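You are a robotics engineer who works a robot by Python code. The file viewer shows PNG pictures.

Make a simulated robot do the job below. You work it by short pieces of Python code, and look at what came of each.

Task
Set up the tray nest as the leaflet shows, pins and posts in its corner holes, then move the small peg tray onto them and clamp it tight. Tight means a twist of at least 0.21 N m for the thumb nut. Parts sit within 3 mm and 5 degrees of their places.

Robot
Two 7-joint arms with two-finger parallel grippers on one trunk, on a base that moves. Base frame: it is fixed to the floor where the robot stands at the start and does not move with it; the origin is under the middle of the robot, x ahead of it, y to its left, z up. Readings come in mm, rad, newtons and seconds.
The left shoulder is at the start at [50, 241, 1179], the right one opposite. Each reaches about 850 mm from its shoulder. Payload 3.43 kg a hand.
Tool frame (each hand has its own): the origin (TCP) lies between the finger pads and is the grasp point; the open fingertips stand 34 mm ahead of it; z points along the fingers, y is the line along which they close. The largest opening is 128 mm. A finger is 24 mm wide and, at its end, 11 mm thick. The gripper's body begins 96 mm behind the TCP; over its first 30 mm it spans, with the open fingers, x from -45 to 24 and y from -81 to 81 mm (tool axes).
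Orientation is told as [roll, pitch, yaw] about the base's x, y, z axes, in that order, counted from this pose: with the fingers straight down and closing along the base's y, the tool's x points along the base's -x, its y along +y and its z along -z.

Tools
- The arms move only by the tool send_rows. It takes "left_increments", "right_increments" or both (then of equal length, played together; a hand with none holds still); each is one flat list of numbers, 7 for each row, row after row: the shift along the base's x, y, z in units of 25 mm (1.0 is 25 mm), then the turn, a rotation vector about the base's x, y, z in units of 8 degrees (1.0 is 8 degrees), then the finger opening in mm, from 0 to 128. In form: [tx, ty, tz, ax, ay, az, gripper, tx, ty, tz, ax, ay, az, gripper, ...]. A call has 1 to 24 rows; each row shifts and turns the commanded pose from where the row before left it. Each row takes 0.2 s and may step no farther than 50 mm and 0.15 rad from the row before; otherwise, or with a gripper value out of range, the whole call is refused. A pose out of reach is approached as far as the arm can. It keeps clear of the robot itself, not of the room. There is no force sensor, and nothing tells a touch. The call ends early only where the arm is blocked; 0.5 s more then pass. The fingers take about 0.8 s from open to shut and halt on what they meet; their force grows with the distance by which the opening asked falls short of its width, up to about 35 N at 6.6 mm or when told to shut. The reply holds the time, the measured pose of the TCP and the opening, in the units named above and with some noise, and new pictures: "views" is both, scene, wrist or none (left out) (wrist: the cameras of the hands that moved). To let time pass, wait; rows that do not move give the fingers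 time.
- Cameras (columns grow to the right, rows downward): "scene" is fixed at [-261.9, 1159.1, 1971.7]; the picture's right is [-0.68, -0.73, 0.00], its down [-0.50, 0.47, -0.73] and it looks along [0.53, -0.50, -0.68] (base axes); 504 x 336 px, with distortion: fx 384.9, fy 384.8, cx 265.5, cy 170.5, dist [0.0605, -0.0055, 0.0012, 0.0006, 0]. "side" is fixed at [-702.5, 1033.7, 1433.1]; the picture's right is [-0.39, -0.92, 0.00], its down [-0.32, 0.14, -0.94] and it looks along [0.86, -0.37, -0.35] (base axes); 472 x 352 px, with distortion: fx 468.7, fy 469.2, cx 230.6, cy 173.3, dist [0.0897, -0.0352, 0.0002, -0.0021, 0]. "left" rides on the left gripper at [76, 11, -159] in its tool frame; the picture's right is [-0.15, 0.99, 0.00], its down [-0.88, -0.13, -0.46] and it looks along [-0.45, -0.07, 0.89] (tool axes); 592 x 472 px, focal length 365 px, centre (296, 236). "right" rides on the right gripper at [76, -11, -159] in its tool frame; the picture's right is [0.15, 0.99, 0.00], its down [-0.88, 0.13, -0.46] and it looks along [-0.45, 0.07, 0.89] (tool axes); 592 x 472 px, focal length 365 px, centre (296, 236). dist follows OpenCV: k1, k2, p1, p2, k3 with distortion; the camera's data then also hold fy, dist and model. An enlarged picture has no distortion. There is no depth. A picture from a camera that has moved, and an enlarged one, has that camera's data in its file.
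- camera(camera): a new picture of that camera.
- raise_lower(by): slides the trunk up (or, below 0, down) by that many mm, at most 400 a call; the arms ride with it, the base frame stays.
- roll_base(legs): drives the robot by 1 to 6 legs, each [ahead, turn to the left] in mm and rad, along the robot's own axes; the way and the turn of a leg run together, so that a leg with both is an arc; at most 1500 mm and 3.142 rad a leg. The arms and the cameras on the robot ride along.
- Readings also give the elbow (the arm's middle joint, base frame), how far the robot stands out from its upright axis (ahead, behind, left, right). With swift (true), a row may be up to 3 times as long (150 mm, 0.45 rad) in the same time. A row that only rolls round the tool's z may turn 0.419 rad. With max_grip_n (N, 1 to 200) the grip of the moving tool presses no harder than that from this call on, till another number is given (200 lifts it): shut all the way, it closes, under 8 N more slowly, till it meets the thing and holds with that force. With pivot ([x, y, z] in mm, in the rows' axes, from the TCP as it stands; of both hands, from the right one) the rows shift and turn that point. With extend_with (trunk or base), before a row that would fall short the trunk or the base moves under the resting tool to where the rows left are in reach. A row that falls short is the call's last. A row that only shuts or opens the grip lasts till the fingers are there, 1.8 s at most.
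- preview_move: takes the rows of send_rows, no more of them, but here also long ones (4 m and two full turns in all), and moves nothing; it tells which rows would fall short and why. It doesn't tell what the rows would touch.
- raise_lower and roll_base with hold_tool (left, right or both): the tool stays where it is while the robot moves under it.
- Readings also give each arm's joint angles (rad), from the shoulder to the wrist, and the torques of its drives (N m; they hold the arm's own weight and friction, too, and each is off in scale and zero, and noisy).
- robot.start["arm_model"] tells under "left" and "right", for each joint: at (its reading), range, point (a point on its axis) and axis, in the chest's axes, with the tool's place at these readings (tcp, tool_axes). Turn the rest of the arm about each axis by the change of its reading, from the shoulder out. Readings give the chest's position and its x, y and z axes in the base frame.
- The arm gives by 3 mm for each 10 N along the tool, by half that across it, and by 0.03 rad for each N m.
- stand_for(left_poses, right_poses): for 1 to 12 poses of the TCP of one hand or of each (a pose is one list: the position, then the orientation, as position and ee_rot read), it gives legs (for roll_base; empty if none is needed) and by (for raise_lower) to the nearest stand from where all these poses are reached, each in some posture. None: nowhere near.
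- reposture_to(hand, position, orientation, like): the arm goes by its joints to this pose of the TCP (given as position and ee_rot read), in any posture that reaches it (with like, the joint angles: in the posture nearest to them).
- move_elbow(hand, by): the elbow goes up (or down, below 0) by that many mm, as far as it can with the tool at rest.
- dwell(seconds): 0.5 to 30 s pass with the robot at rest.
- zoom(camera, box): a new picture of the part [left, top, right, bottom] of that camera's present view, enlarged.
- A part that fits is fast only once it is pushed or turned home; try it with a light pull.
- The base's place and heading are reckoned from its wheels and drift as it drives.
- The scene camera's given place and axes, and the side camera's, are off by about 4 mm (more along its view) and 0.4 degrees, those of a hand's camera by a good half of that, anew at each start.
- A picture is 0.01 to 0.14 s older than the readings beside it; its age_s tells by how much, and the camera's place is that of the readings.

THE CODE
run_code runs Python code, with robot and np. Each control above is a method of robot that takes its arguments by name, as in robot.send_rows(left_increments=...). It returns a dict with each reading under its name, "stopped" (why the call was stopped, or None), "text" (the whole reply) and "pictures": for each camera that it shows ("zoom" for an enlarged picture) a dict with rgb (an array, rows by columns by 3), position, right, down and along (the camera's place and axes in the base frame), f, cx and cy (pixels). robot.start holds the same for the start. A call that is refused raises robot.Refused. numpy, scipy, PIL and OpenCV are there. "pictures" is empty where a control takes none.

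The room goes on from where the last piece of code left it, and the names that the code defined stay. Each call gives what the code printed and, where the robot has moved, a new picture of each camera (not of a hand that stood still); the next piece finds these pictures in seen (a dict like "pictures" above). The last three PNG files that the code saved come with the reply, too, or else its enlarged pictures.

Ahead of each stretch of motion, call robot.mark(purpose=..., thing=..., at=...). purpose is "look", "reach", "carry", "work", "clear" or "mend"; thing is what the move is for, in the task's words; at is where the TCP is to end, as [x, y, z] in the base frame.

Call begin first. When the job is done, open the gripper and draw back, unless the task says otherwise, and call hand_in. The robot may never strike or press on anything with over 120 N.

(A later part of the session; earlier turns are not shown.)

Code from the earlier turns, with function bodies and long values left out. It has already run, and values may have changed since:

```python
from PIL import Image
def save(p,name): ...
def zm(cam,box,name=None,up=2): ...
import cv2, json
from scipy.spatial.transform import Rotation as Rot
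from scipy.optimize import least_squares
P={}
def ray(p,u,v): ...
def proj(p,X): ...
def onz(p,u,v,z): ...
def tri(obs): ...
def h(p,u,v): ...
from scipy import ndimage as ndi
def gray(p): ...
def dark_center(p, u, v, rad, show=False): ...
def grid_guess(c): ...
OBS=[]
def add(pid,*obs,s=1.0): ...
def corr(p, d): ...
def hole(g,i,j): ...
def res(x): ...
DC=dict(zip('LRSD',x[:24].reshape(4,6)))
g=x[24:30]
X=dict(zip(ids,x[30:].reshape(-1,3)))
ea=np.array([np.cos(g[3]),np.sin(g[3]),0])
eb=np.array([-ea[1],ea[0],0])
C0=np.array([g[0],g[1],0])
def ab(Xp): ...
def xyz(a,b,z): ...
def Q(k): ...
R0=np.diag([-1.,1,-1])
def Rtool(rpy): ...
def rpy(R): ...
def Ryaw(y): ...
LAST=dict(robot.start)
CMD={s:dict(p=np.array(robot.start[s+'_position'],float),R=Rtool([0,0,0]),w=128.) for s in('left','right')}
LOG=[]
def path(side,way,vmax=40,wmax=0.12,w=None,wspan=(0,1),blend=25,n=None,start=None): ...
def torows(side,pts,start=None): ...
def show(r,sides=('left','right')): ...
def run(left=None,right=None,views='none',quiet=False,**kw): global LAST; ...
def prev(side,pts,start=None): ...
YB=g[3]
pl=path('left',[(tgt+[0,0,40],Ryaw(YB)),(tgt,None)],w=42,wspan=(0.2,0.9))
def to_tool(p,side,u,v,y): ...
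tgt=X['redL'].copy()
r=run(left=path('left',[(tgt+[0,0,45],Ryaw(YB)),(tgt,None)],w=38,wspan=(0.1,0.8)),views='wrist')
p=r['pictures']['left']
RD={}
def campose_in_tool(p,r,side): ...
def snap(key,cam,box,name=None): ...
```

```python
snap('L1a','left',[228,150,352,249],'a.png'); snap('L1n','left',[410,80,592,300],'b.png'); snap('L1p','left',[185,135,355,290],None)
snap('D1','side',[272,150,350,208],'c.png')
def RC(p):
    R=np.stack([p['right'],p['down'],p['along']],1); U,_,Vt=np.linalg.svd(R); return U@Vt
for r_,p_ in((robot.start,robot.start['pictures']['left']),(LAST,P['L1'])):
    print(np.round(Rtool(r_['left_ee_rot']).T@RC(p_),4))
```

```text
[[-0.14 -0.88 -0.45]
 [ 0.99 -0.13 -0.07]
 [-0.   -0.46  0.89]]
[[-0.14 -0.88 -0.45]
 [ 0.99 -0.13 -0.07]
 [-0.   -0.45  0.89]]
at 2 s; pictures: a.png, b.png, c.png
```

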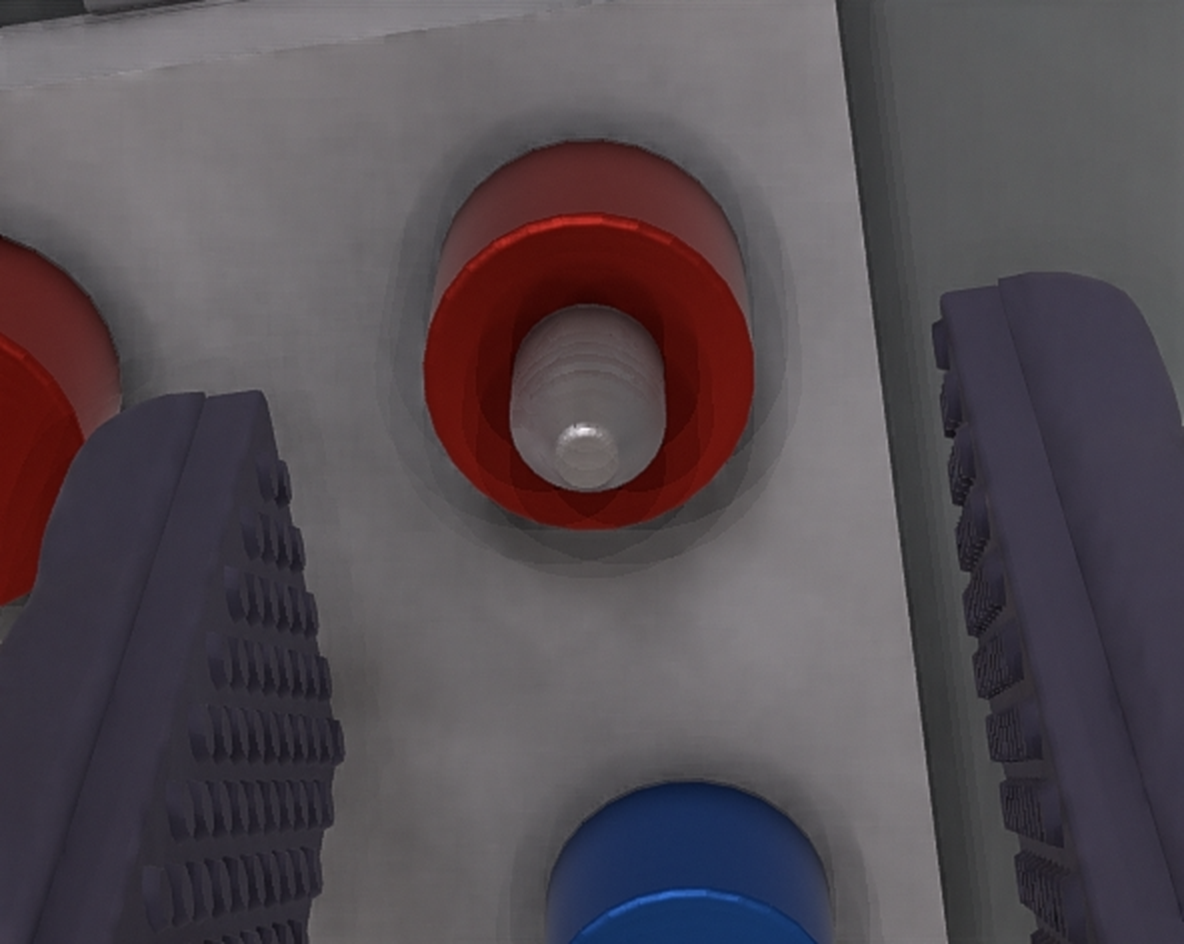

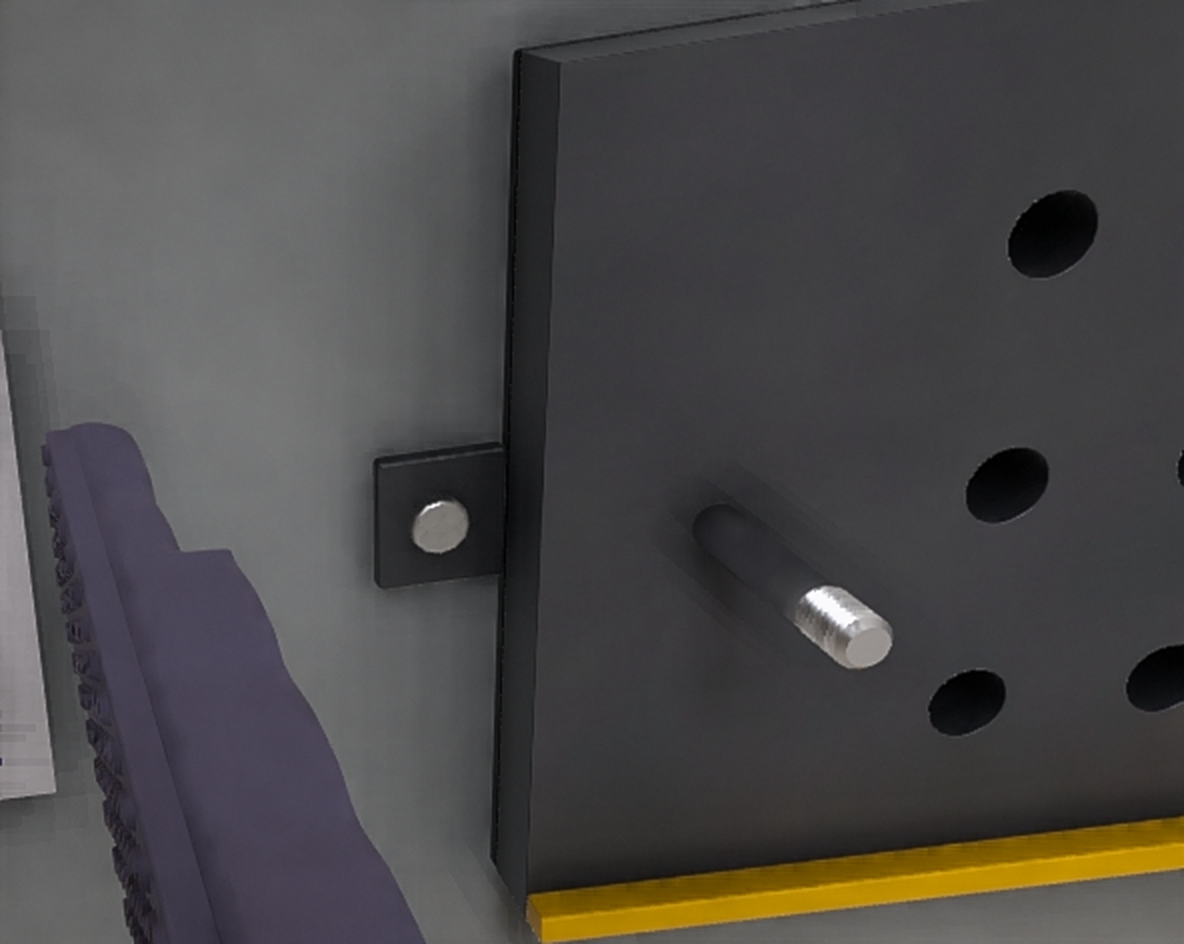

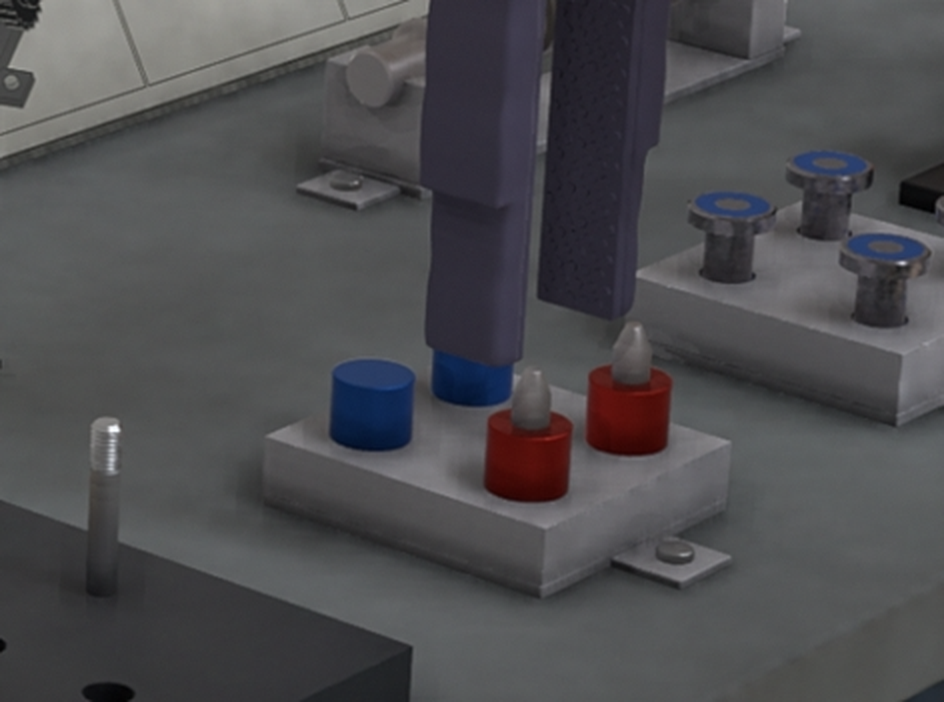

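```python
ST={}   # state -> dict(side,p,R,w,epoch)
PS={}   # picture key -> state
SIDE={'L':'left','R':'right'}
def newstate(name,side,r,pic,epoch=0,loaded=False):
    Rr=Rtool(r[side+'_ee_rot']); pr=np.array(r[side+'_position'],float)
    ST[name]=dict(side=side,p=pr,R=Rr,w=r[side+'_width'],cp=np.array(pic['position']),cR=RC(pic),cmd=dict(CMD[side]),epoch=epoch)
newstate('l0','left',robot.start,robot.start['pictures']['left']); newstate('r0','right',robot.start,robot.start['pictures']['right']); newstate('l1','left',LAST,P['L1'])
ST['l0']['cmd']=dict(p=np.array([324.5,436.8,1175.5]),R=Rtool([0,0,0]),w=128)
for k in('Ln','Lp'): PS[k]='l0'
for k in('Rn','Rc','Rp6'): PS[k]='r0'
for k in('L1','L1z','L1a','L1n','L1p'): PS[k]='l1'
for ij,(u,v) in {(0,0):(1052,233),(1,0):(1007,485),(2,0):(967,702)}.items():
    u2,v2,a1,a2=dark_center(P['L1n'],u/2,v/2,32); OBS.append(('L1n',('h',)+ij,u2,v2,0.5))
add('studR',('L1n',868,646),('D1',107,424)); add('cNR',('L1n',561,64),('D1',412,647))
add('redL',('L1a',586,458),('D1',532,371),('Dp6',533,223),s=1.5); add('redR',('L1z',91,515),('D1',632,324),('Dp6',633,179),('Rp6',457,452),s=1.5)
add('blueL',('L1z',595,807),('D1',373,374),('Dp6',373,228)); add('blueR',('Rp6',469,731),('Dp6',474,185))
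add('hoNL',('L1z',681,158),('D1',545,528),('Dp6',545,382)); add('hoFL',('L1z',764,853),('D1',265,436),('Dp6',265,290),('Lp',1040,447))
add('hoNR',('Rp6',209,204),('Dp6',730,296)); 
TOBS=[('Ln','l0',1,1,857,551),('Ln','l0',-1,1,857,712),('Lp','l0',1,-1,828,133),('Lp','l0',-1,-1,891,338),
      ('L1a','l1',1,1,942,294),('L1a','l1',1,-1,262,391),('D1','l1',-1,-1,538,298),('D1','l1',1,-1,612,319),
      ('Rn','r0',1,1,272,195),('Rn','r0',-1,1,215,380),('Rc','r0',-1,-1,510,160)]
MOUNT0={s:(np.mean([v['R'].T@(v['cp']-v['p']) for v in ST.values() if v['side']==s],0),Rot.from_matrix([v['R'].T@v['cR'] for v in ST.values() if v['side']==s]).mean().as_matrix()) for s in('left','right')}
def rv(v): return Rot.from_rotvec(v).as_matrix()
def lg(R): return Rot.from_matrix(R).as_rotvec()
def withpose(p,pos,R):
    q=dict(p); q['position']=pos; q['right'],q['down'],q['along']=R.T; return q
FIT={}
def BA(verbose=True):
    global g,X,DC,ea,eb,C0
    ids=sorted({o[1] for o in OBS if o[1][0]!='h' or isinstance(o[1],str)}); sn=list(ST)
    for i in ids:
        if i not in X: X[i]=tri([(P[o[0]],o[2],o[3]) for o in OBS if o[1]==i])[0]
    def unpack(x):
        D=dict(zip('SD',x[:12].reshape(2,6))); g=x[12:18]
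        M={s:(MOUNT0[s][0]+m[:3],rv(m[3:])@MOUNT0[s][1]) for s,m in zip(('left','right'),x[18:30].reshape(2,6))}
        B={s:(MOUNT0[s][0]+m[:3],rv(m[3:])@MOUNT0[s][1]) for s,m in zip(('left','right'),x[30:42].reshape(2,6))}
        fg=x[42:45]; o=45
        T={n:(ST[n]['p']+d[:3],rv(d[3:])@ST[n]['R']) for n,d in zip(sn,x[o:o+6*len(sn)].reshape(-1,6))}; o+=6*len(sn)
        return D,g,M,B,fg,T,dict(zip(ids,x[o:].reshape(-1,3)))
    keys={o[0] for o in OBS}|{o[0] for o in TOBS}
    def res(x):
        D,g,M,B,fg,T,X=unpack(x); Qs={}
        for k in keys:
            if k in PS:
                p,R=T[PS[k]]; t,Rm=M[ST[PS[k]]['side']]; Qs[k]=withpose(P[k],p+R@t,R@Rm)
            else: Qs[k]=corr(P[k],D[k[0]])
        r=[]
        for k,i,u,v,s in OBS:
            Y=X[i] if isinstance(i,str) else hole(g,i[1],i[2]); r+=list((proj(Qs[k],Y)-[u,v])/s)
        for k,n,sx,sy,u,v in TOBS:
            p,R=T[n]; r+=list((proj(Qs[k],p+R@np.array([sx*fg[0],sy*(ST[n]['w']/2+fg[1]),fg[2]]))-[u/2,v/2])/1.2)
        r+=[(fg[0]-11.5)/.5,fg[1]/1.,(fg[2]-33.7)/.3]
        for c in 'SD': r+=list(D[c]/[3,3,6,.005,.005,.005])
        for s in M: r+=list((M[s][0]-B[s][0])/1.5)+list(lg(M[s][1]@B[s][1].T)/.003)
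        for n in sn:
            p,R=T[n]; v=ST[n]; t,Rm=B[v['side']]
            r+=list((p-v['p'])/.8)+list(lg(R@v['R'].T)/.0015)+list((p+R@t-v['cp'])/.8)+list(lg(R@Rm@v['cR'].T)/.0015)
        r+=[(X['studR'][2]-X['studL'][2])/0.2,(X['cNR'][2]-g[2])/0.2,(X['cNL'][2]-g[2])/0.2]
        return np.array(r)
    x0=np.r_[DC['S'],DC['D'],g,np.zeros(24),11.5,0,33.7,np.zeros(6*len(sn)),np.concatenate([X[i] for i in ids])]
    sol=least_squares(res,x0,loss='soft_l1',x_scale='jac',max_nfev=25)
    D,g,M,B,fg,T,Xn=unpack(sol.x); X.update(Xn); DC.update(D); FIT.update(M=M,B=B,fg=fg,T=T)
    ea=np.array([np.cos(g[3]),np.sin(g[3]),0]); eb=np.array([-ea[1],ea[0],0]); C0=np.array([g[0],g[1],0])
    if verbose:
        print('rms',np.sqrt(np.mean(sol.fun**2)),'max',np.abs(sol.fun).max(),'grid',g,round(g[3],4),'finger',fg)
        for s in M: print(s,M[s][0],B[s][0],lg(M[s][1]@B[s][1].T)*1000)
        for n in sn: print(n,T[n][0],'vs reading',T[n][0]-ST[n]['p'],'vs cmd',T[n][0]-ST[n]['cmd']['p'],lg(T[n][1]@ST[n]['cmd']['R'].T)*1000)
def Q(k):
    if k in PS:
        p,R=FIT['T'][PS[k]]; t,Rm=FIT['M'][ST[PS[k]]['side']]; return withpose(P[k],p+R@t,R@Rm)
    return corr(P[k],DC[k[0]])
import time; t0=time.time(); BA(); print(time.time()-t0)
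for i in('redL','redR','blueL','blueR','hoNL','hoFL','hoNR','studR','studL','bNL'): print(i,X[i],ab(X[i]))
p,R=FIT['T']['l1']; print('pin in tool',R.T@(X['redL']-p))
```

```text
rms 0.35421359508473343 max 1.7365671894764039 grid [385.33 487.02 869.64   0.38  39.98  33.01] 0.377 finger [11.59  0.81 33.74]
left [  76.73   11.83 -157.48] [  76.05   12.55 -157.58] [-2.67  1.81  0.15]
right [  76.28  -11.54 -160.27] [  76.8   -11.11 -159.39] [ 1.98 -0.1   3.12]
l0 [ 325.1   436.14 1175.06] vs reading [-0.5  -0.06 -0.34] vs cmd [ 0.6  -0.66 -0.44] [ 0.94 -2.46  1.5 ]
r0 [ 301.79   40.64 1171.72] vs reading [ 0.19  0.54 -0.18] vs cmd [-0.21 -0.26 -1.08] [ 1.13 -1.03  0.94]
l1 [441.44 251.46 948.55] vs reading [0.34 0.16 0.25] vs cmd [ 0.02  1.39 -1.45] [1.73 0.1  2.21]
21.814318418502808
redL [442.43 248.97 902.26] [ -34.5 -242.4  902.3]
redR [458.55 206.92 902.51] [ -35.  -287.4  902.5]
blueL [488.58 267.38 887.29] [  15.1 -242.2  887.3]
blueR [505.28 225.54 887.2 ] [  15.3 -287.3  887.2]
hoNL [416.41 259.65 870.  ] [ -54.8 -222.8  870. ]
hoFL [499.96 292.67 869.86] [  35.  -222.9  869.9]
hoNR [447.3  181.63 869.69] [ -54.8 -306.8  869.7]
studR [426.57 383.25 914.25] [   0.1 -111.7  914.3]
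studL [344.18 591.04 914.23] [  0.  111.9 914.2]
bNL [264.55 589.53 850.87] [-74.6 139.8 850.9]
pin in tool [ 0.03 -2.75 46.29]
at 2 s; pictures: none, as the robot has not moved
```

```python
p,R=FIT['T']['l1']
goal=np.array([X['redL'][0],X['redL'][1],906.5]); off=p-CMD['left']['p']; print(off)
c=goal-off
r=run(left=path('left',[(c+[0,0,28],None),(c,None)],vmax=18,blend=8),views='wrist')
P['L2']=r['pictures']['left']
snap('L2a','left',[228,150,352,249],'a.png'); snap('L2n','left',[410,80,592,300],'b.png'); snap('D2','side',[272,150,350,208],'c.png');
```

```text
[ 0.02  1.39 -1.45]
left t 3.8 pos [442.7, 248.0, 906.9] err [ 0.29  0.42 -1.05] rot [0.002, -0.001, 0.38] rerr(mrad) [ 2. -0.  2.] w 38.0
   q [-0.955, 2.478, 0.613, 1.871, 1.943, -0.958, 1.234] tau [11.93, 2.39, 4.29, -2.37, -0.01, 0.02, 0.0] elbow [267.6, 420.2, 1310.7] chest [0.4, -0.1, 1178.0]
at 4 s; pictures: scene, left, side, a.png, b.png, c.png
```

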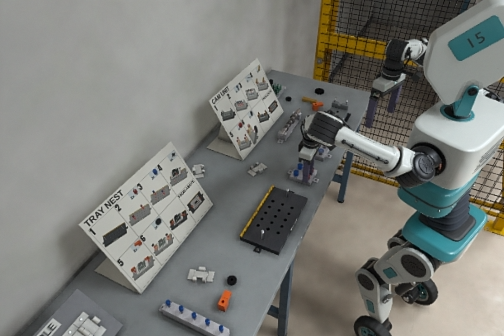

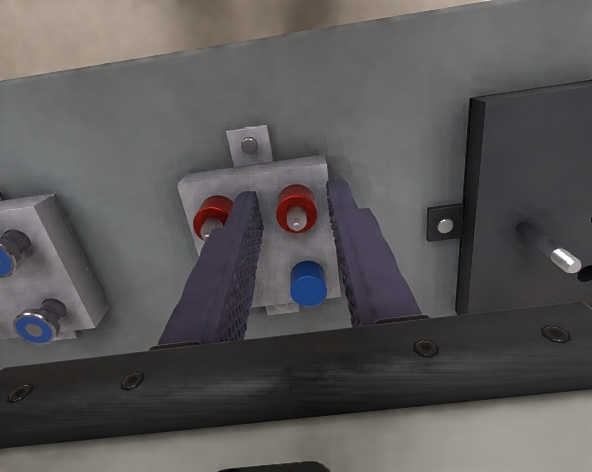

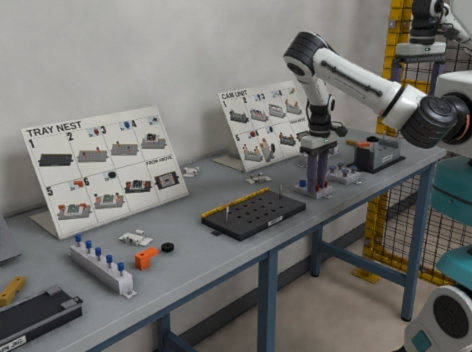

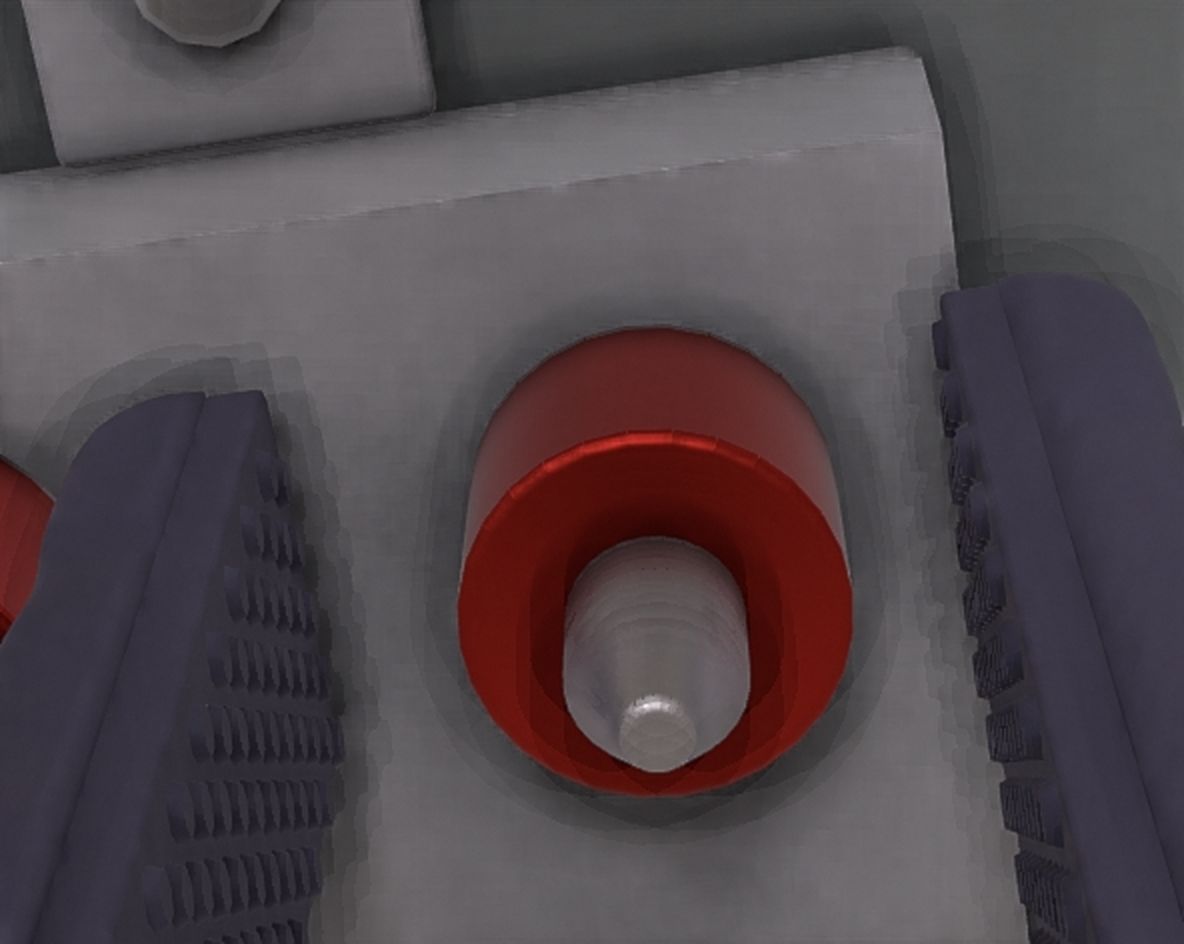

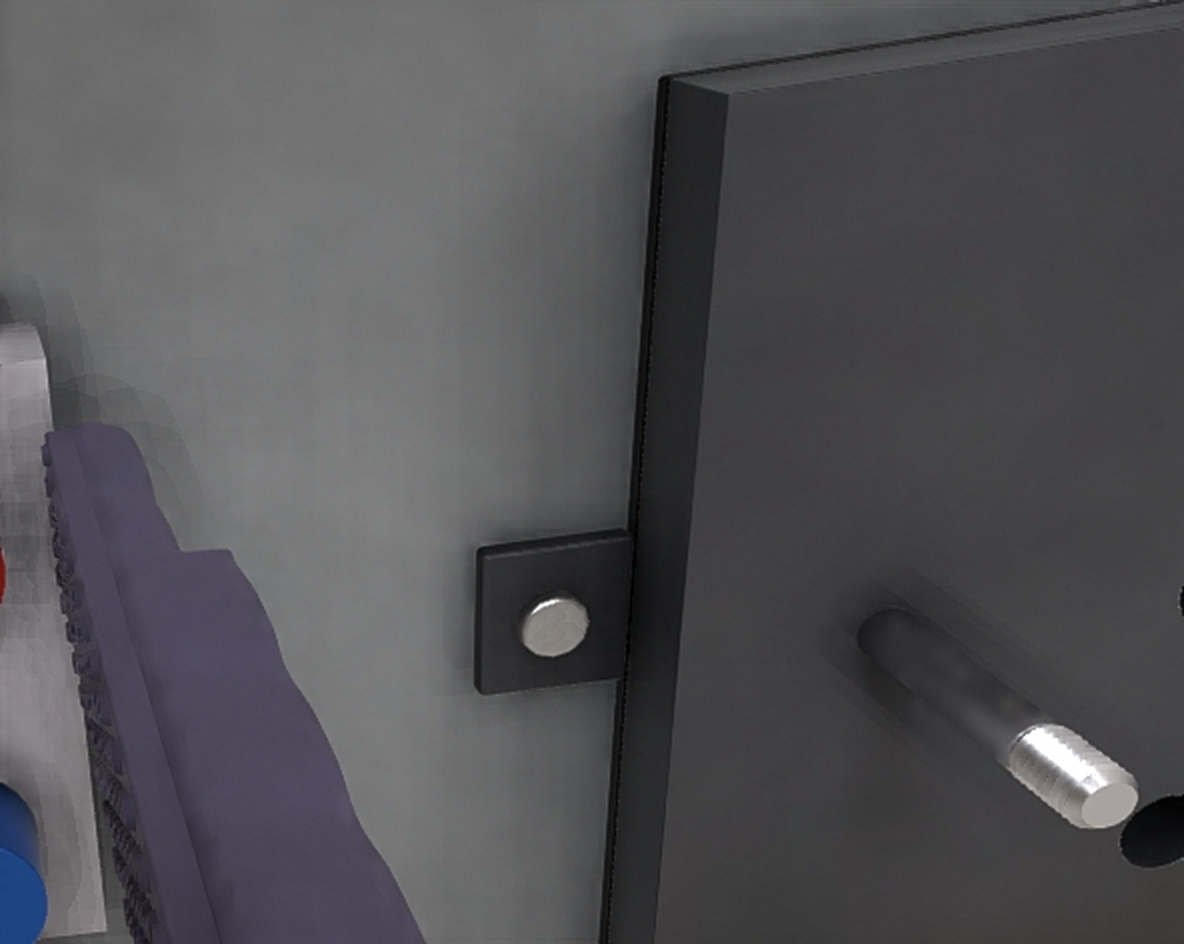

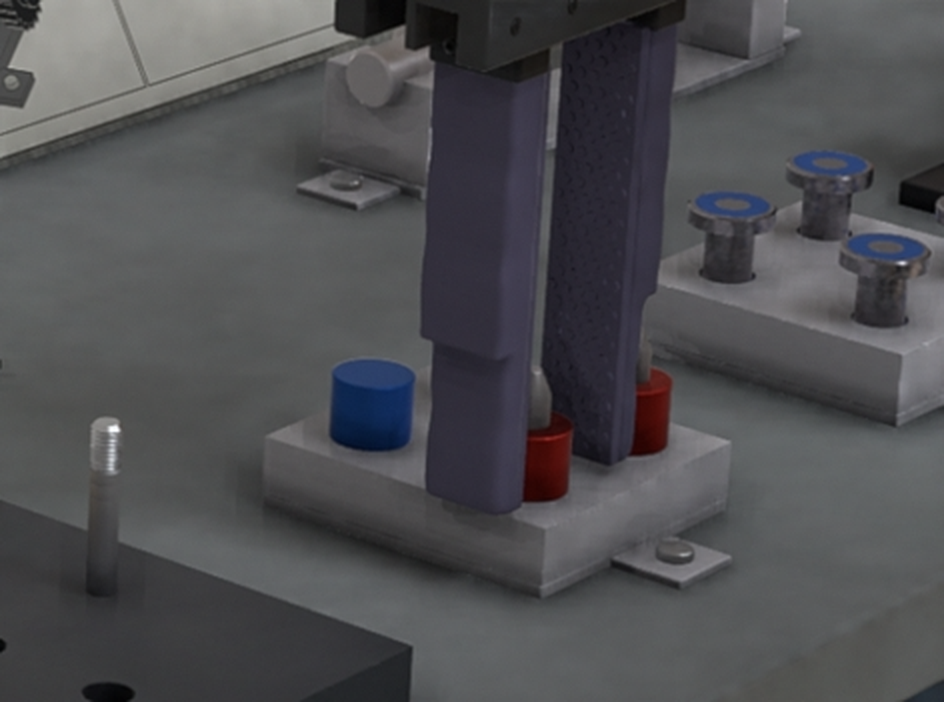

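```python
def toolcam(p,side):
    t,Rm=FIT['M'][side]; return withpose(p,t,Rm)
def edges(img,pts,nrm,rng=8,sign=0,sig=0.8):
    # strongest gradient along normals; returns points, strength
    gi=ndi.gaussian_filter(img,sig); ts=np.arange(-rng,rng+.01,0.25); out=[];st=[]
    for (u,v),(nu,nv) in zip(pts,nrm):
        val=ndi.map_coordinates(gi,[v-.5+ts*nv,u-.5+ts*nu],order=3,mode='nearest',prefilter=False); d=np.gradient(val,0.25)
        d=np.abs(d) if sign==0 else d*sign
        i=int(np.argmax(d[1:-1]))+1; den=d[i-1]-2*d[i]+d[i+1]; t=ts[i]+(0.25*0.5*(d[i-1]-d[i+1])/den if den<0 else 0)
        out.append([u+t*nu,v+t*nv]); st.append(d[i])
    return np.array(out),np.array(st)
def circ(c,r,an,ax=(0,0,1.)):
    ax=np.array(ax,float); ax/=np.linalg.norm(ax); e1=np.cross([0,1,0],ax); e1/=np.linalg.norm(e1); e2=np.cross(ax,e1)
    return np.array(c)+r*(np.outer(np.cos(an),e1)+np.outer(np.sin(an),e2))
def arcpts(q,c,r,an,ax=(0,0,1.)):
    uv=proj(q,circ(c,r,an,ax)); t=proj(q,circ(c,r,an+1e-3,ax))-uv; n=np.stack([t[:,1],-t[:,0]],1); n/=np.linalg.norm(n,axis=1)[:,None]
    n*=np.sign(np.sum(n*(uv-proj(q,c)),1))[:,None]; return uv,n
def chan(p,col):
    a=np.asarray(p['rgb'],float)
    return {'red':a[...,0]-a[...,1],'blue':a[...,2]-a[...,0],'dark':-a.mean(2),'light':a.mean(2),'orange':a[...,0]-a[...,2]}[col]
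def overlay(p,ptsl,name,up=2):
    im=cv2.resize(np.ascontiguousarray(p['rgb']).astype(np.uint8),None,fx=up,fy=up,interpolation=cv2.INTER_CUBIC)
    cols=[(0,255,0),(255,255,0),(0,255,255),(255,0,255),(255,255,255)]
    for k,pts in enumerate(ptsl):
        for u,v in np.atleast_2d(pts): cv2.circle(im,(int(round((u*up-.5)*8)),int(round((v*up-.5)*8))),10,cols[k%5],-1,cv2.LINE_AA,3)
    Image.fromarray(im).save(name)
def fitpin(key,side,c0,col,r=11.,hh=17.6,name=None,half=55,free=(0,1,2),rngs=(14,6,4)):
    # tool frame (z down the fingers). top face centre c; far rim of top, near rim of bottom
    q=toolcam(P[key],side); img=chan(q,col); c=np.array(c0,float)
    a1=np.radians(np.linspace(180-half,180+half,40)); a2=np.radians(np.linspace(-half,half,40))
    for rng in rngs:
        u1,n1=arcpts(q,c,r-.15,a1); u2,n2=arcpts(q,c+[0,0,hh],r-.15,a2)
        e1,s1=edges(img,u1,n1,rng,-1); e2,s2=edges(img,u2,n2,rng,-1)
        def f(d):
            cc=c.copy(); cc[list(free)]+=d
            v1,m1=arcpts(q,cc,r-.15,a1); v2,m2=arcpts(q,cc+[0,0,hh],r-.15,a2)
            return np.r_[np.sum((e1-v1)*m1,1),np.sum((e2-v2)*m2,1)]
        s=least_squares(f,np.zeros(len(free)),loss='soft_l1',f_scale=.5); c[list(free)]+=s.x
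    if name: overlay(q,[np.r_[e1,e2],np.r_[arcpts(q,c,r,np.linspace(0,6.28,60))[0]]],name)
    return c,float(np.sqrt(np.mean(s.fun**2)))
print(fitpin('L2a','left',[0,0,19.3],'red',half=80,name='a.png',rngs=(25,10,4)))
print(fitpin('L1a','left',[0,-2.75,61.3],'red',half=80))
print(fitpin('L2a','left',[0,0,19.3],'red',half=80,free=(0,1),rngs=(25,10,4)))
print(fitpin('L1a','left',[0,-2.75,61.3],'red',half=80,free=(0,1)))
def locate(side,obs,r=None,pic=None,sp=1.0,sr=.002):
    # obs: (key, world point, u, v) in native px -> true tool pose
    r=r or LAST; p0=np.array(r[side+'_position'],float); Rr=Rtool(r[side+'_ee_rot']); t,Rm=FIT['M'][side]
    def f(d):
        p=p0+d[:3]; R=rv(d[3:])@Rr
        return np.r_[np.concatenate([(proj(withpose(P[k],p+R@t,R@Rm),Y)-[u,v])/.5 for k,Y,u,v in obs]),d[:3]/sp,d[3:]/sr]
    s=least_squares(f,np.zeros(6),loss='soft_l1',x_scale='jac'); return p0+s.x[:3],rv(s.x[3:])@Rr,float(np.sqrt(np.mean(s.fun[:-6]**2))*.5)
p,R,e=locate('left',[('L2a',X['redL'],658/2,737/2),('L2a',X['hoNL'],942/2,131/2),('L2n',X['cNR'],728/2,96/2),('L2n',X['studR'],1109/2,805/2)])
print(p,p-CMD['left']['p'],lg(R@CMD['left']['R'].T)*1000,e,R.T@(X['redL']-p))
```

```text
(array([ 0.61,  1.55, 18.21]), 0.2766744412340024)
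(array([ 0.55, -2.67, 59.69]), 0.53734991066194)
(array([ 0.16,  1.49, 19.3 ]), 0.7227842272787491)
(array([-0.  , -2.77, 61.3 ]), 0.8531664826636834)
[443.01 247.55 906.81] [ 0.6  -0.03 -1.15] [1.7  0.99 2.26] 0.7536576008730316 [0.01 1.53 4.55]
at 4 s; pictures: a.png
```

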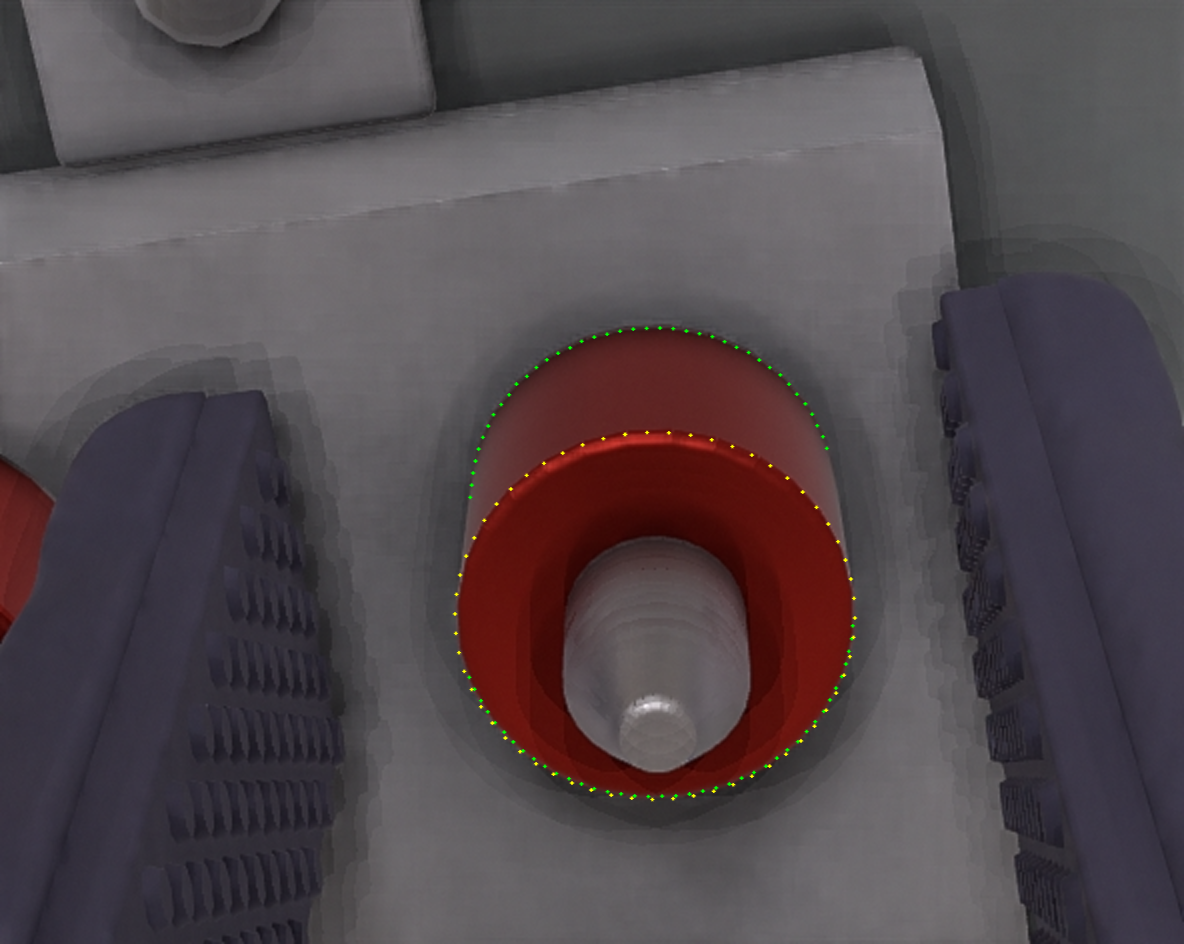

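```python
def hold(side,w,n=1): return [(CMD[side]['p'].copy(),CMD[side]['R'],w)]*n
c=CMD['left']['p']+eb*1.3
r=run(left=[(c,CMD['left']['R'],30),(c,CMD['left']['R'],12),(c,CMD['left']['R'],11),(c,CMD['left']['R'],11)],views='wrist')
snap('L3a','left',[228,150,352,249],'a.png')
print(fitpin('L3a','left',[0,0,19.3],'red',r=11.07,half=55,rngs=(25,10,4)))
```

```text
left t 5.0 pos [440.6, 247.7, 905.7] err [-1.33 -1.09 -2.25] rot [0.002, -0.001, 0.38] rerr(mrad) [ 2. -0.  2.] w 21.1
   q [-0.953, 2.475, 0.611, 1.874, 1.941, -0.956, 1.236] tau [11.6, 3.53, 5.27, -2.37, 0.03, -0.05, 0.0] elbow [260.4, 424.7, 1312.9] chest [0.4, -0.1, 1178.0]
(array([-0.65, -0.01, 18.72]), 0.2398034530000078)
at 5 s; pictures: scene, left, side, a.png
```

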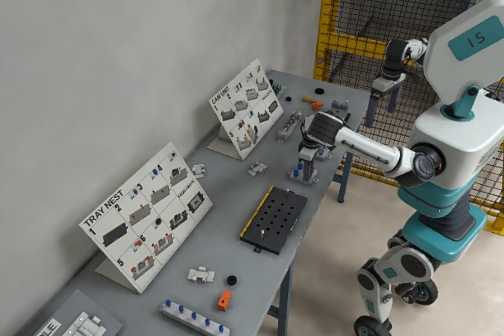

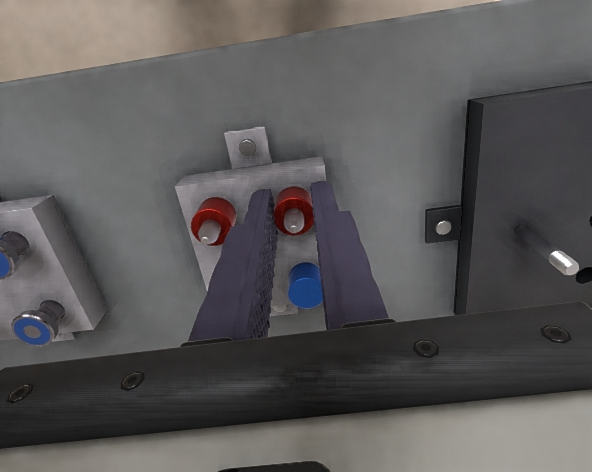

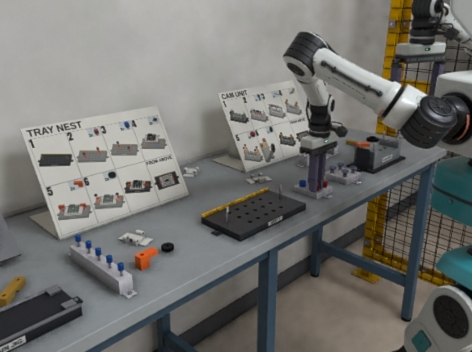

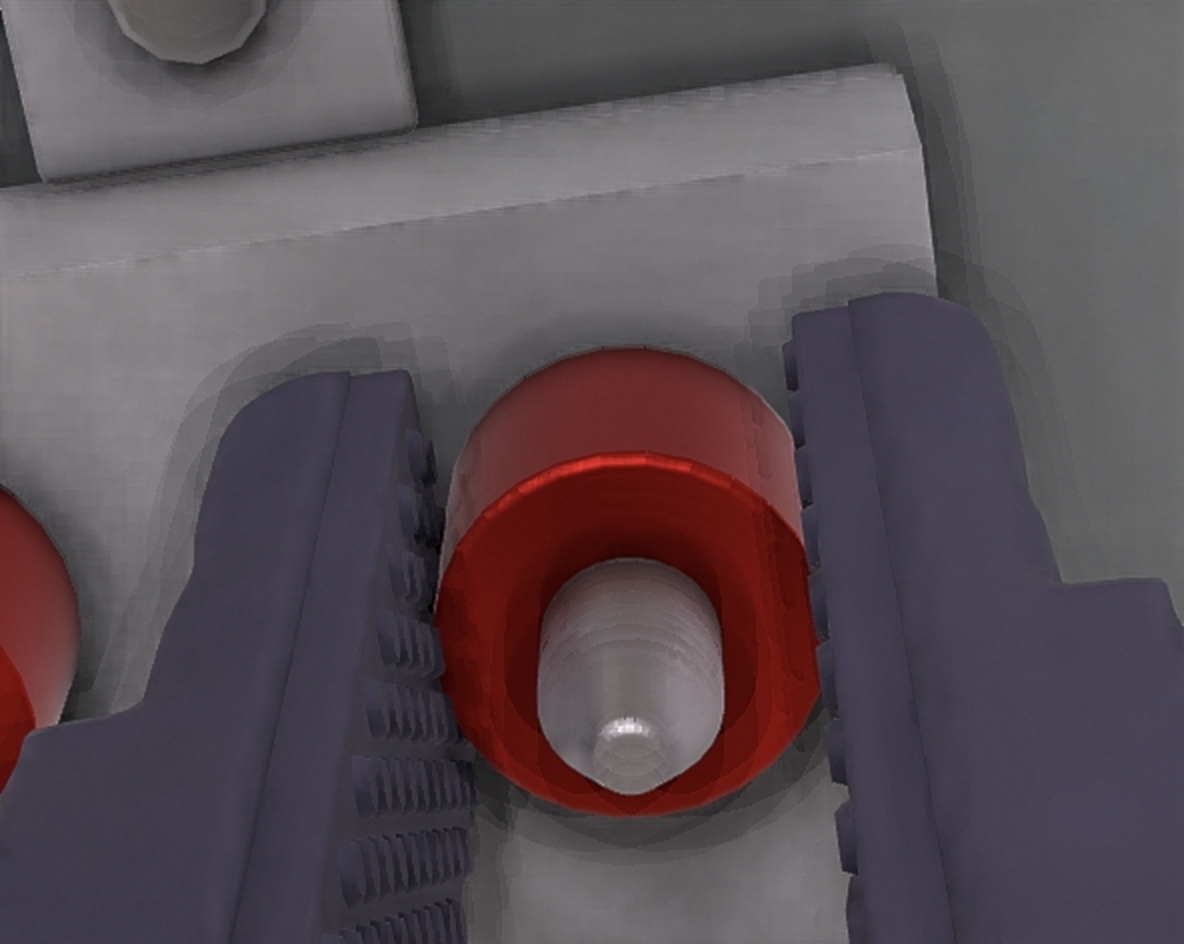

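```python
H=hole(g,2,0); c0=CMD['left']['p'].copy()
robot.mark(purpose='carry',thing='first red pin to the back right corner hole',at=[float(H[0]),float(H[1]),906.])
def carry(side,dest,zup,zend,R=None,vlift=14,lift=22,vmax=35):
    c0=CMD[side]['p'].copy(); w=CMD[side]['w']
    a=path(side,[(c0+[0,0,lift],None)],n=3)
    # keep the lift's speed: first three rows accelerate straight up
    a=[(c0+[0,0,lift*f],CMD[side]['R'],w) for f in(0.12,0.45,1.0)]
    s=dict(p=a[-1][0],R=a[-1][1],w=w); d=np.array([dest[0],dest[1],0.])
    b=path(side,[([c0[0],c0[1],zup],None),(d+[0,0,zup],R),(d+[0,0,zend],None)],vmax=vmax,blend=22,start=s)
    return a+b
pl=carry('left',H-ea*0.6,980,931)
print(np.array([ab(q[0]) for q in pl]))
r=run(left=pl,views='wrist')
def handshots(n,side='left',wide=[150,60,592,330]):
    k=side[0].upper()+n; P[k]=LAST['pictures'][side]
    snap(k+'a',side,[228,150,352,249] if side=='left' else [240,150,364,249],'a.png'); snap(k+'n',side,wide,None)
    return k
def boxat(cam,Y,w=80):
    p=robot.start['pictures'][cam]; q=corr(p,DC['S' if cam=='scene' else 'D']); u,v=proj(q,Y); H_,W_=p['rgb'].shape[:2]; hh=w*H_/W_
    return [int(u-w/2),int(v-hh/2),int(u+w/2),int(v+hh/2)]
handshots('4'); snap('D4','side',boxat('side',H+[0,0,15]),'b.png');
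```

```text
[[ -35.1 -242.3  910.6]
 [ -35.1 -242.3  917.9]
 [ -35.1 -242.3  930. ]
 [ -35.1 -242.3  940.6]
 [ -34.5 -241.1  967.5]
 [ -25.6 -219.9  980. ]
 [ -11.8 -187.3  980. ]
 [   2.  -154.7  980. ]
 [  15.7 -122.   980. ]
 [  29.5  -89.4  980. ]
 [  38.7  -67.5  968.3]
 [  39.4  -66.   941.6]
 [  39.4  -66.   931. ]]
left t 8.0 pos [445.0, 439.7, 929.9] err [-1.25 -0.44 -1.1 ] rot [0.002, -0.001, 0.38] rerr(mrad) [ 2. -0.  2.] w 21.1
   q [-0.787, 2.079, 0.457, 1.653, 1.915, -1.171, 0.696] tau [10.54, 7.08, 5.94, -2.52, 0.1, -0.15, -0.07] elbow [175.3, 508.0, 1281.3] chest [0.4, -0.1, 1178.0]
at 8 s; pictures: scene, left, side, a.png, b.png
```

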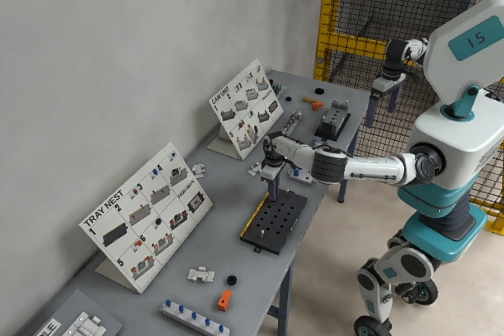

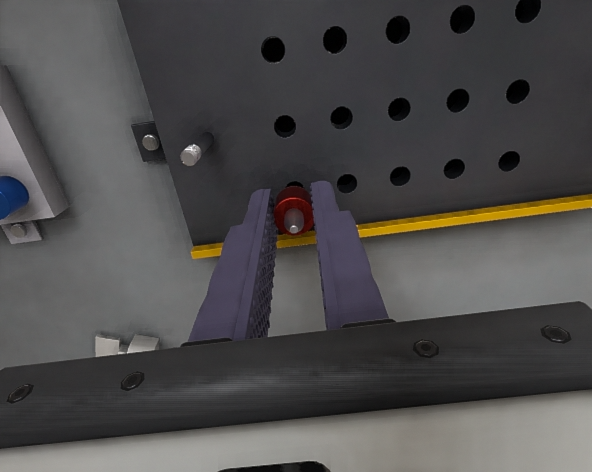

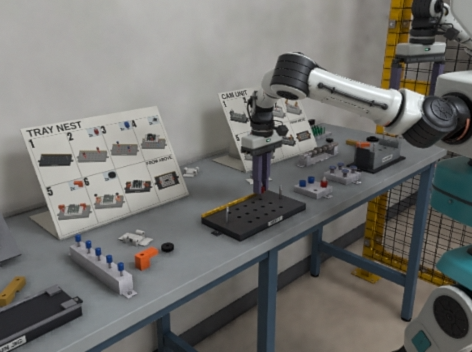

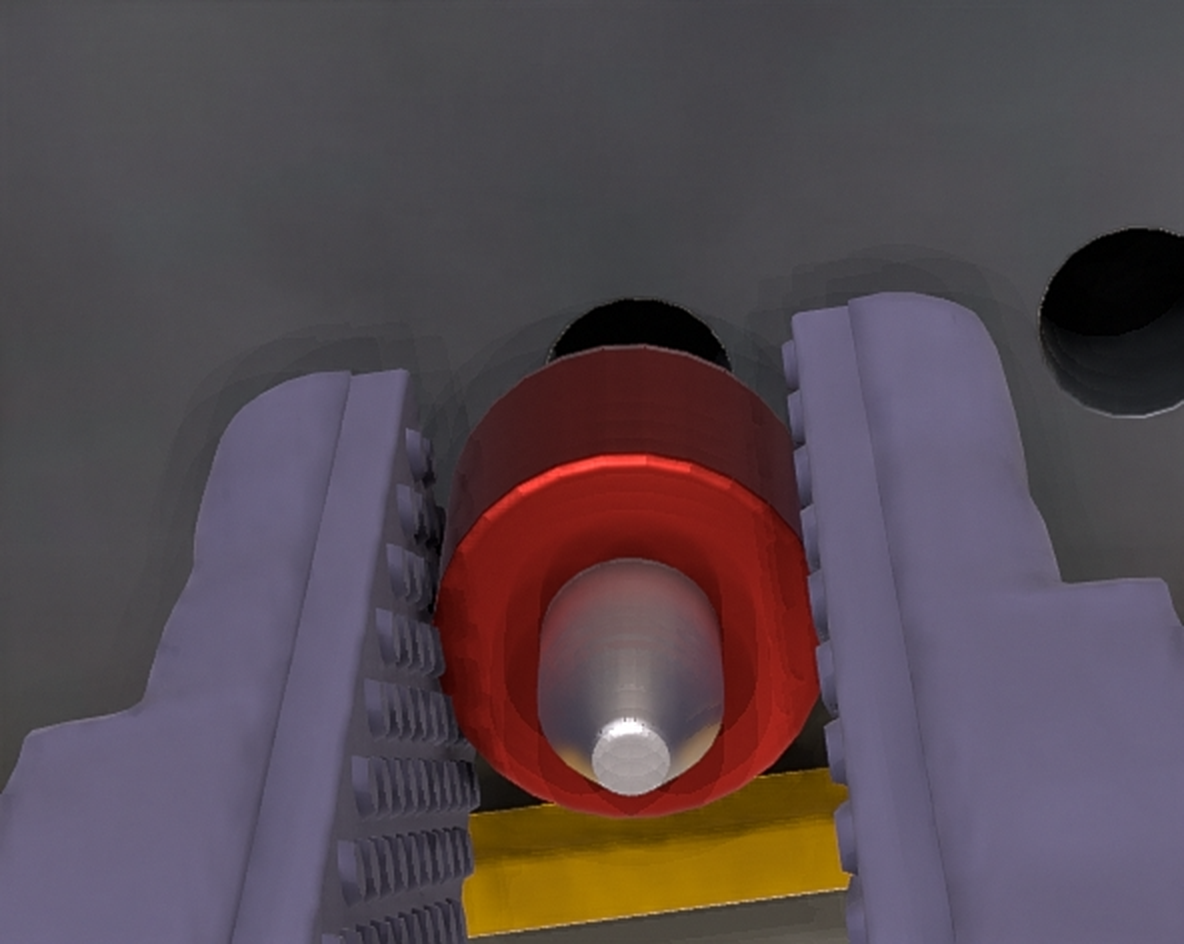

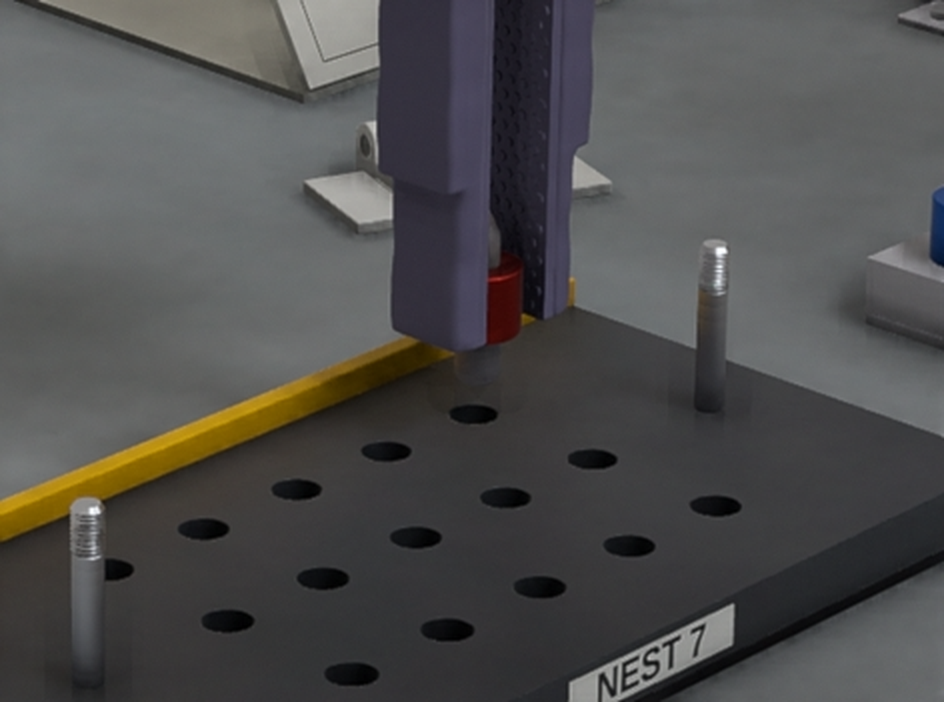

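```python
HR=[6.2]
def fingermask(q,w,extra=None):
    # q in tool frame; mask of fingers + body + held part
    m=np.zeros(q['rgb'].shape[:2],np.uint8)
    boxes=[((-13,13),(s*(w/2-2),s*(w/2+14)),(0,35.5)) for s in(1,-1)]+[((-14,14),(s*(w/2-2),s*(w/2+22)),(-96,3)) for s in(1,-1)]+[((-45,26),(-82,82),(-110,-94))]+(extra or [])
    for bx in boxes:
        V=np.array([[x,y,z] for x in bx[0] for y in bx[1] for z in bx[2]],float); uv=np.clip(proj(q,V),-20000,20000)
        cv2.fillConvexPoly(m,cv2.convexHull(uv.astype(np.int32)),1)
    return cv2.dilate(m,np.ones((5,5),np.uint8))>0
def nestloc(side,keys,p0=None,Rr=None,extra=None,skip=(),name=None,fitr=False,rngs=(3.0,1.2,0.6),r=None,sp=1.5,sr=.002):
    r=r or LAST
    p0=np.array(r[side+'_position'],float) if p0 is None else p0; Rr=Rtool(r[side+'_ee_rot']) if Rr is None else Rr; t,Rm=FIT['M'][side]
    masks={k:fingermask(toolcam(P[k],side),r[side+'_width'],extra) for k in keys}; d=np.zeros(7); an=np.linspace(0,2*np.pi,36,endpoint=False)
    cam=lambda k,d: withpose(P[k],p0+d[:3]+rv(d[3:6])@Rr@t,rv(d[3:6])@Rr@Rm)
    for rng in rngs:
        E=[]
        for k in keys:
            q=cam(k,d); img=np.log(gray(q)+12); Hh,Ww=img.shape
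            for i in range(3):
                for j in range(5):
                    if (i,j) in skip: continue
                    c=hole(g,i,j); z=(c-q['position'])@q['along']
                    if z<50: continue
                    uv,n=arcpts(q,c,HR[0]+d[6],an); px=q['f']/z
                    ok=(uv[:,0]>4)&(uv[:,0]<Ww-4)&(uv[:,1]>4)&(uv[:,1]<Hh-4)
                    ok[ok]=~masks[k][uv[ok,1].astype(int),uv[ok,0].astype(int)]
                    if ok.sum()<8: continue
                    e,s=edges(img,uv[ok],n[ok],max(1.5,rng*px),+1,sig=.6); good=s>0.03
                    if good.sum()>5: E.append((k,c,an[ok][good],e[good],px))
        def f(d):
            out=[]; Qs={k:cam(k,d) for k in keys}
            for k,c,a_,e,px in E:
                v,m=arcpts(Qs[k],c,HR[0]+d[6],a_); out.append(np.sum((e-v)*m,1)/.6)
            return np.r_[np.concatenate(out),d[:3]/sp,d[3:6]/sr,d[6]/(1 if fitr else .001)]
        s=least_squares(f,d,loss='soft_l1',x_scale=[1,1,1,.003,.003,.003,1]); d=s.x
    if fitr: print('hole r',HR[0]+d[6])
    if name:
        k=keys[0]; overlay(P[k],[np.concatenate([e[3] for e in E if e[0]==k])],name)
    return p0+d[:3],rv(d[3:6])@Rr,float(np.median(np.abs(s.fun[:-7]))*.6),len(E)
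snap('L4m','left',[170,0,460,232],None); snap('L4o','left',[302,0,592,232],None)
PINBOX=[((-13,13),(-12,12),(0,39))]
p,R,e,n=nestloc('left',['L4m','L4o'],extra=PINBOX,name='a.png',fitr=True)
print(p,p-CMD['left']['p'],lg(R@CMD['left']['R'].T)*1000,e,n)
print(p-np.array(LAST['left_position']),lg(R@Rtool(LAST['left_ee_rot']).T)*1000)
c,e=fitpin('L4a','left',[-.6,0,18.7],'red',r=11.07,half=55); print(c,e)
c2,e=fitpin('L4a','left',[-.6,0,18.7],'red',r=11.07,half=55,free=(0,1)); print(c2,e)
for cc in(c,c2): print('shank tip',ab(p+R@(cc+[0,0,17.6+14])),'hole',ab(H))
im=Image.fromarray(P['D4']['rgb'].astype(np.uint8)).crop((200,140,280,220)); a=np.asarray(im,float); a=np.clip((a-40)*4,0,255); Image.fromarray(a.astype(np.uint8)).resize((800,800),Image.BICUBIC).save('b.png')
```

```text
hole r 6.28723601880902
[445.9  439.2  929.71] [-0.34 -0.94 -1.29] [6.97 0.85 2.38] 0.17184448786359355 23
[ 0.9  -0.5  -0.19] [4.74 1.05 0.33]
[-0.26  0.08 17.9 ] 0.38754628914338357
[-0.6   0.01 18.7 ] 0.6435975575474027
shank tip [ 39.1 -66.3 880.2] hole [ 40.  -66.  869.6]
shank tip [ 39.4 -66.4 879.4] hole [ 40.  -66.  869.6]
at 8 s; pictures: a.png, b.png
```

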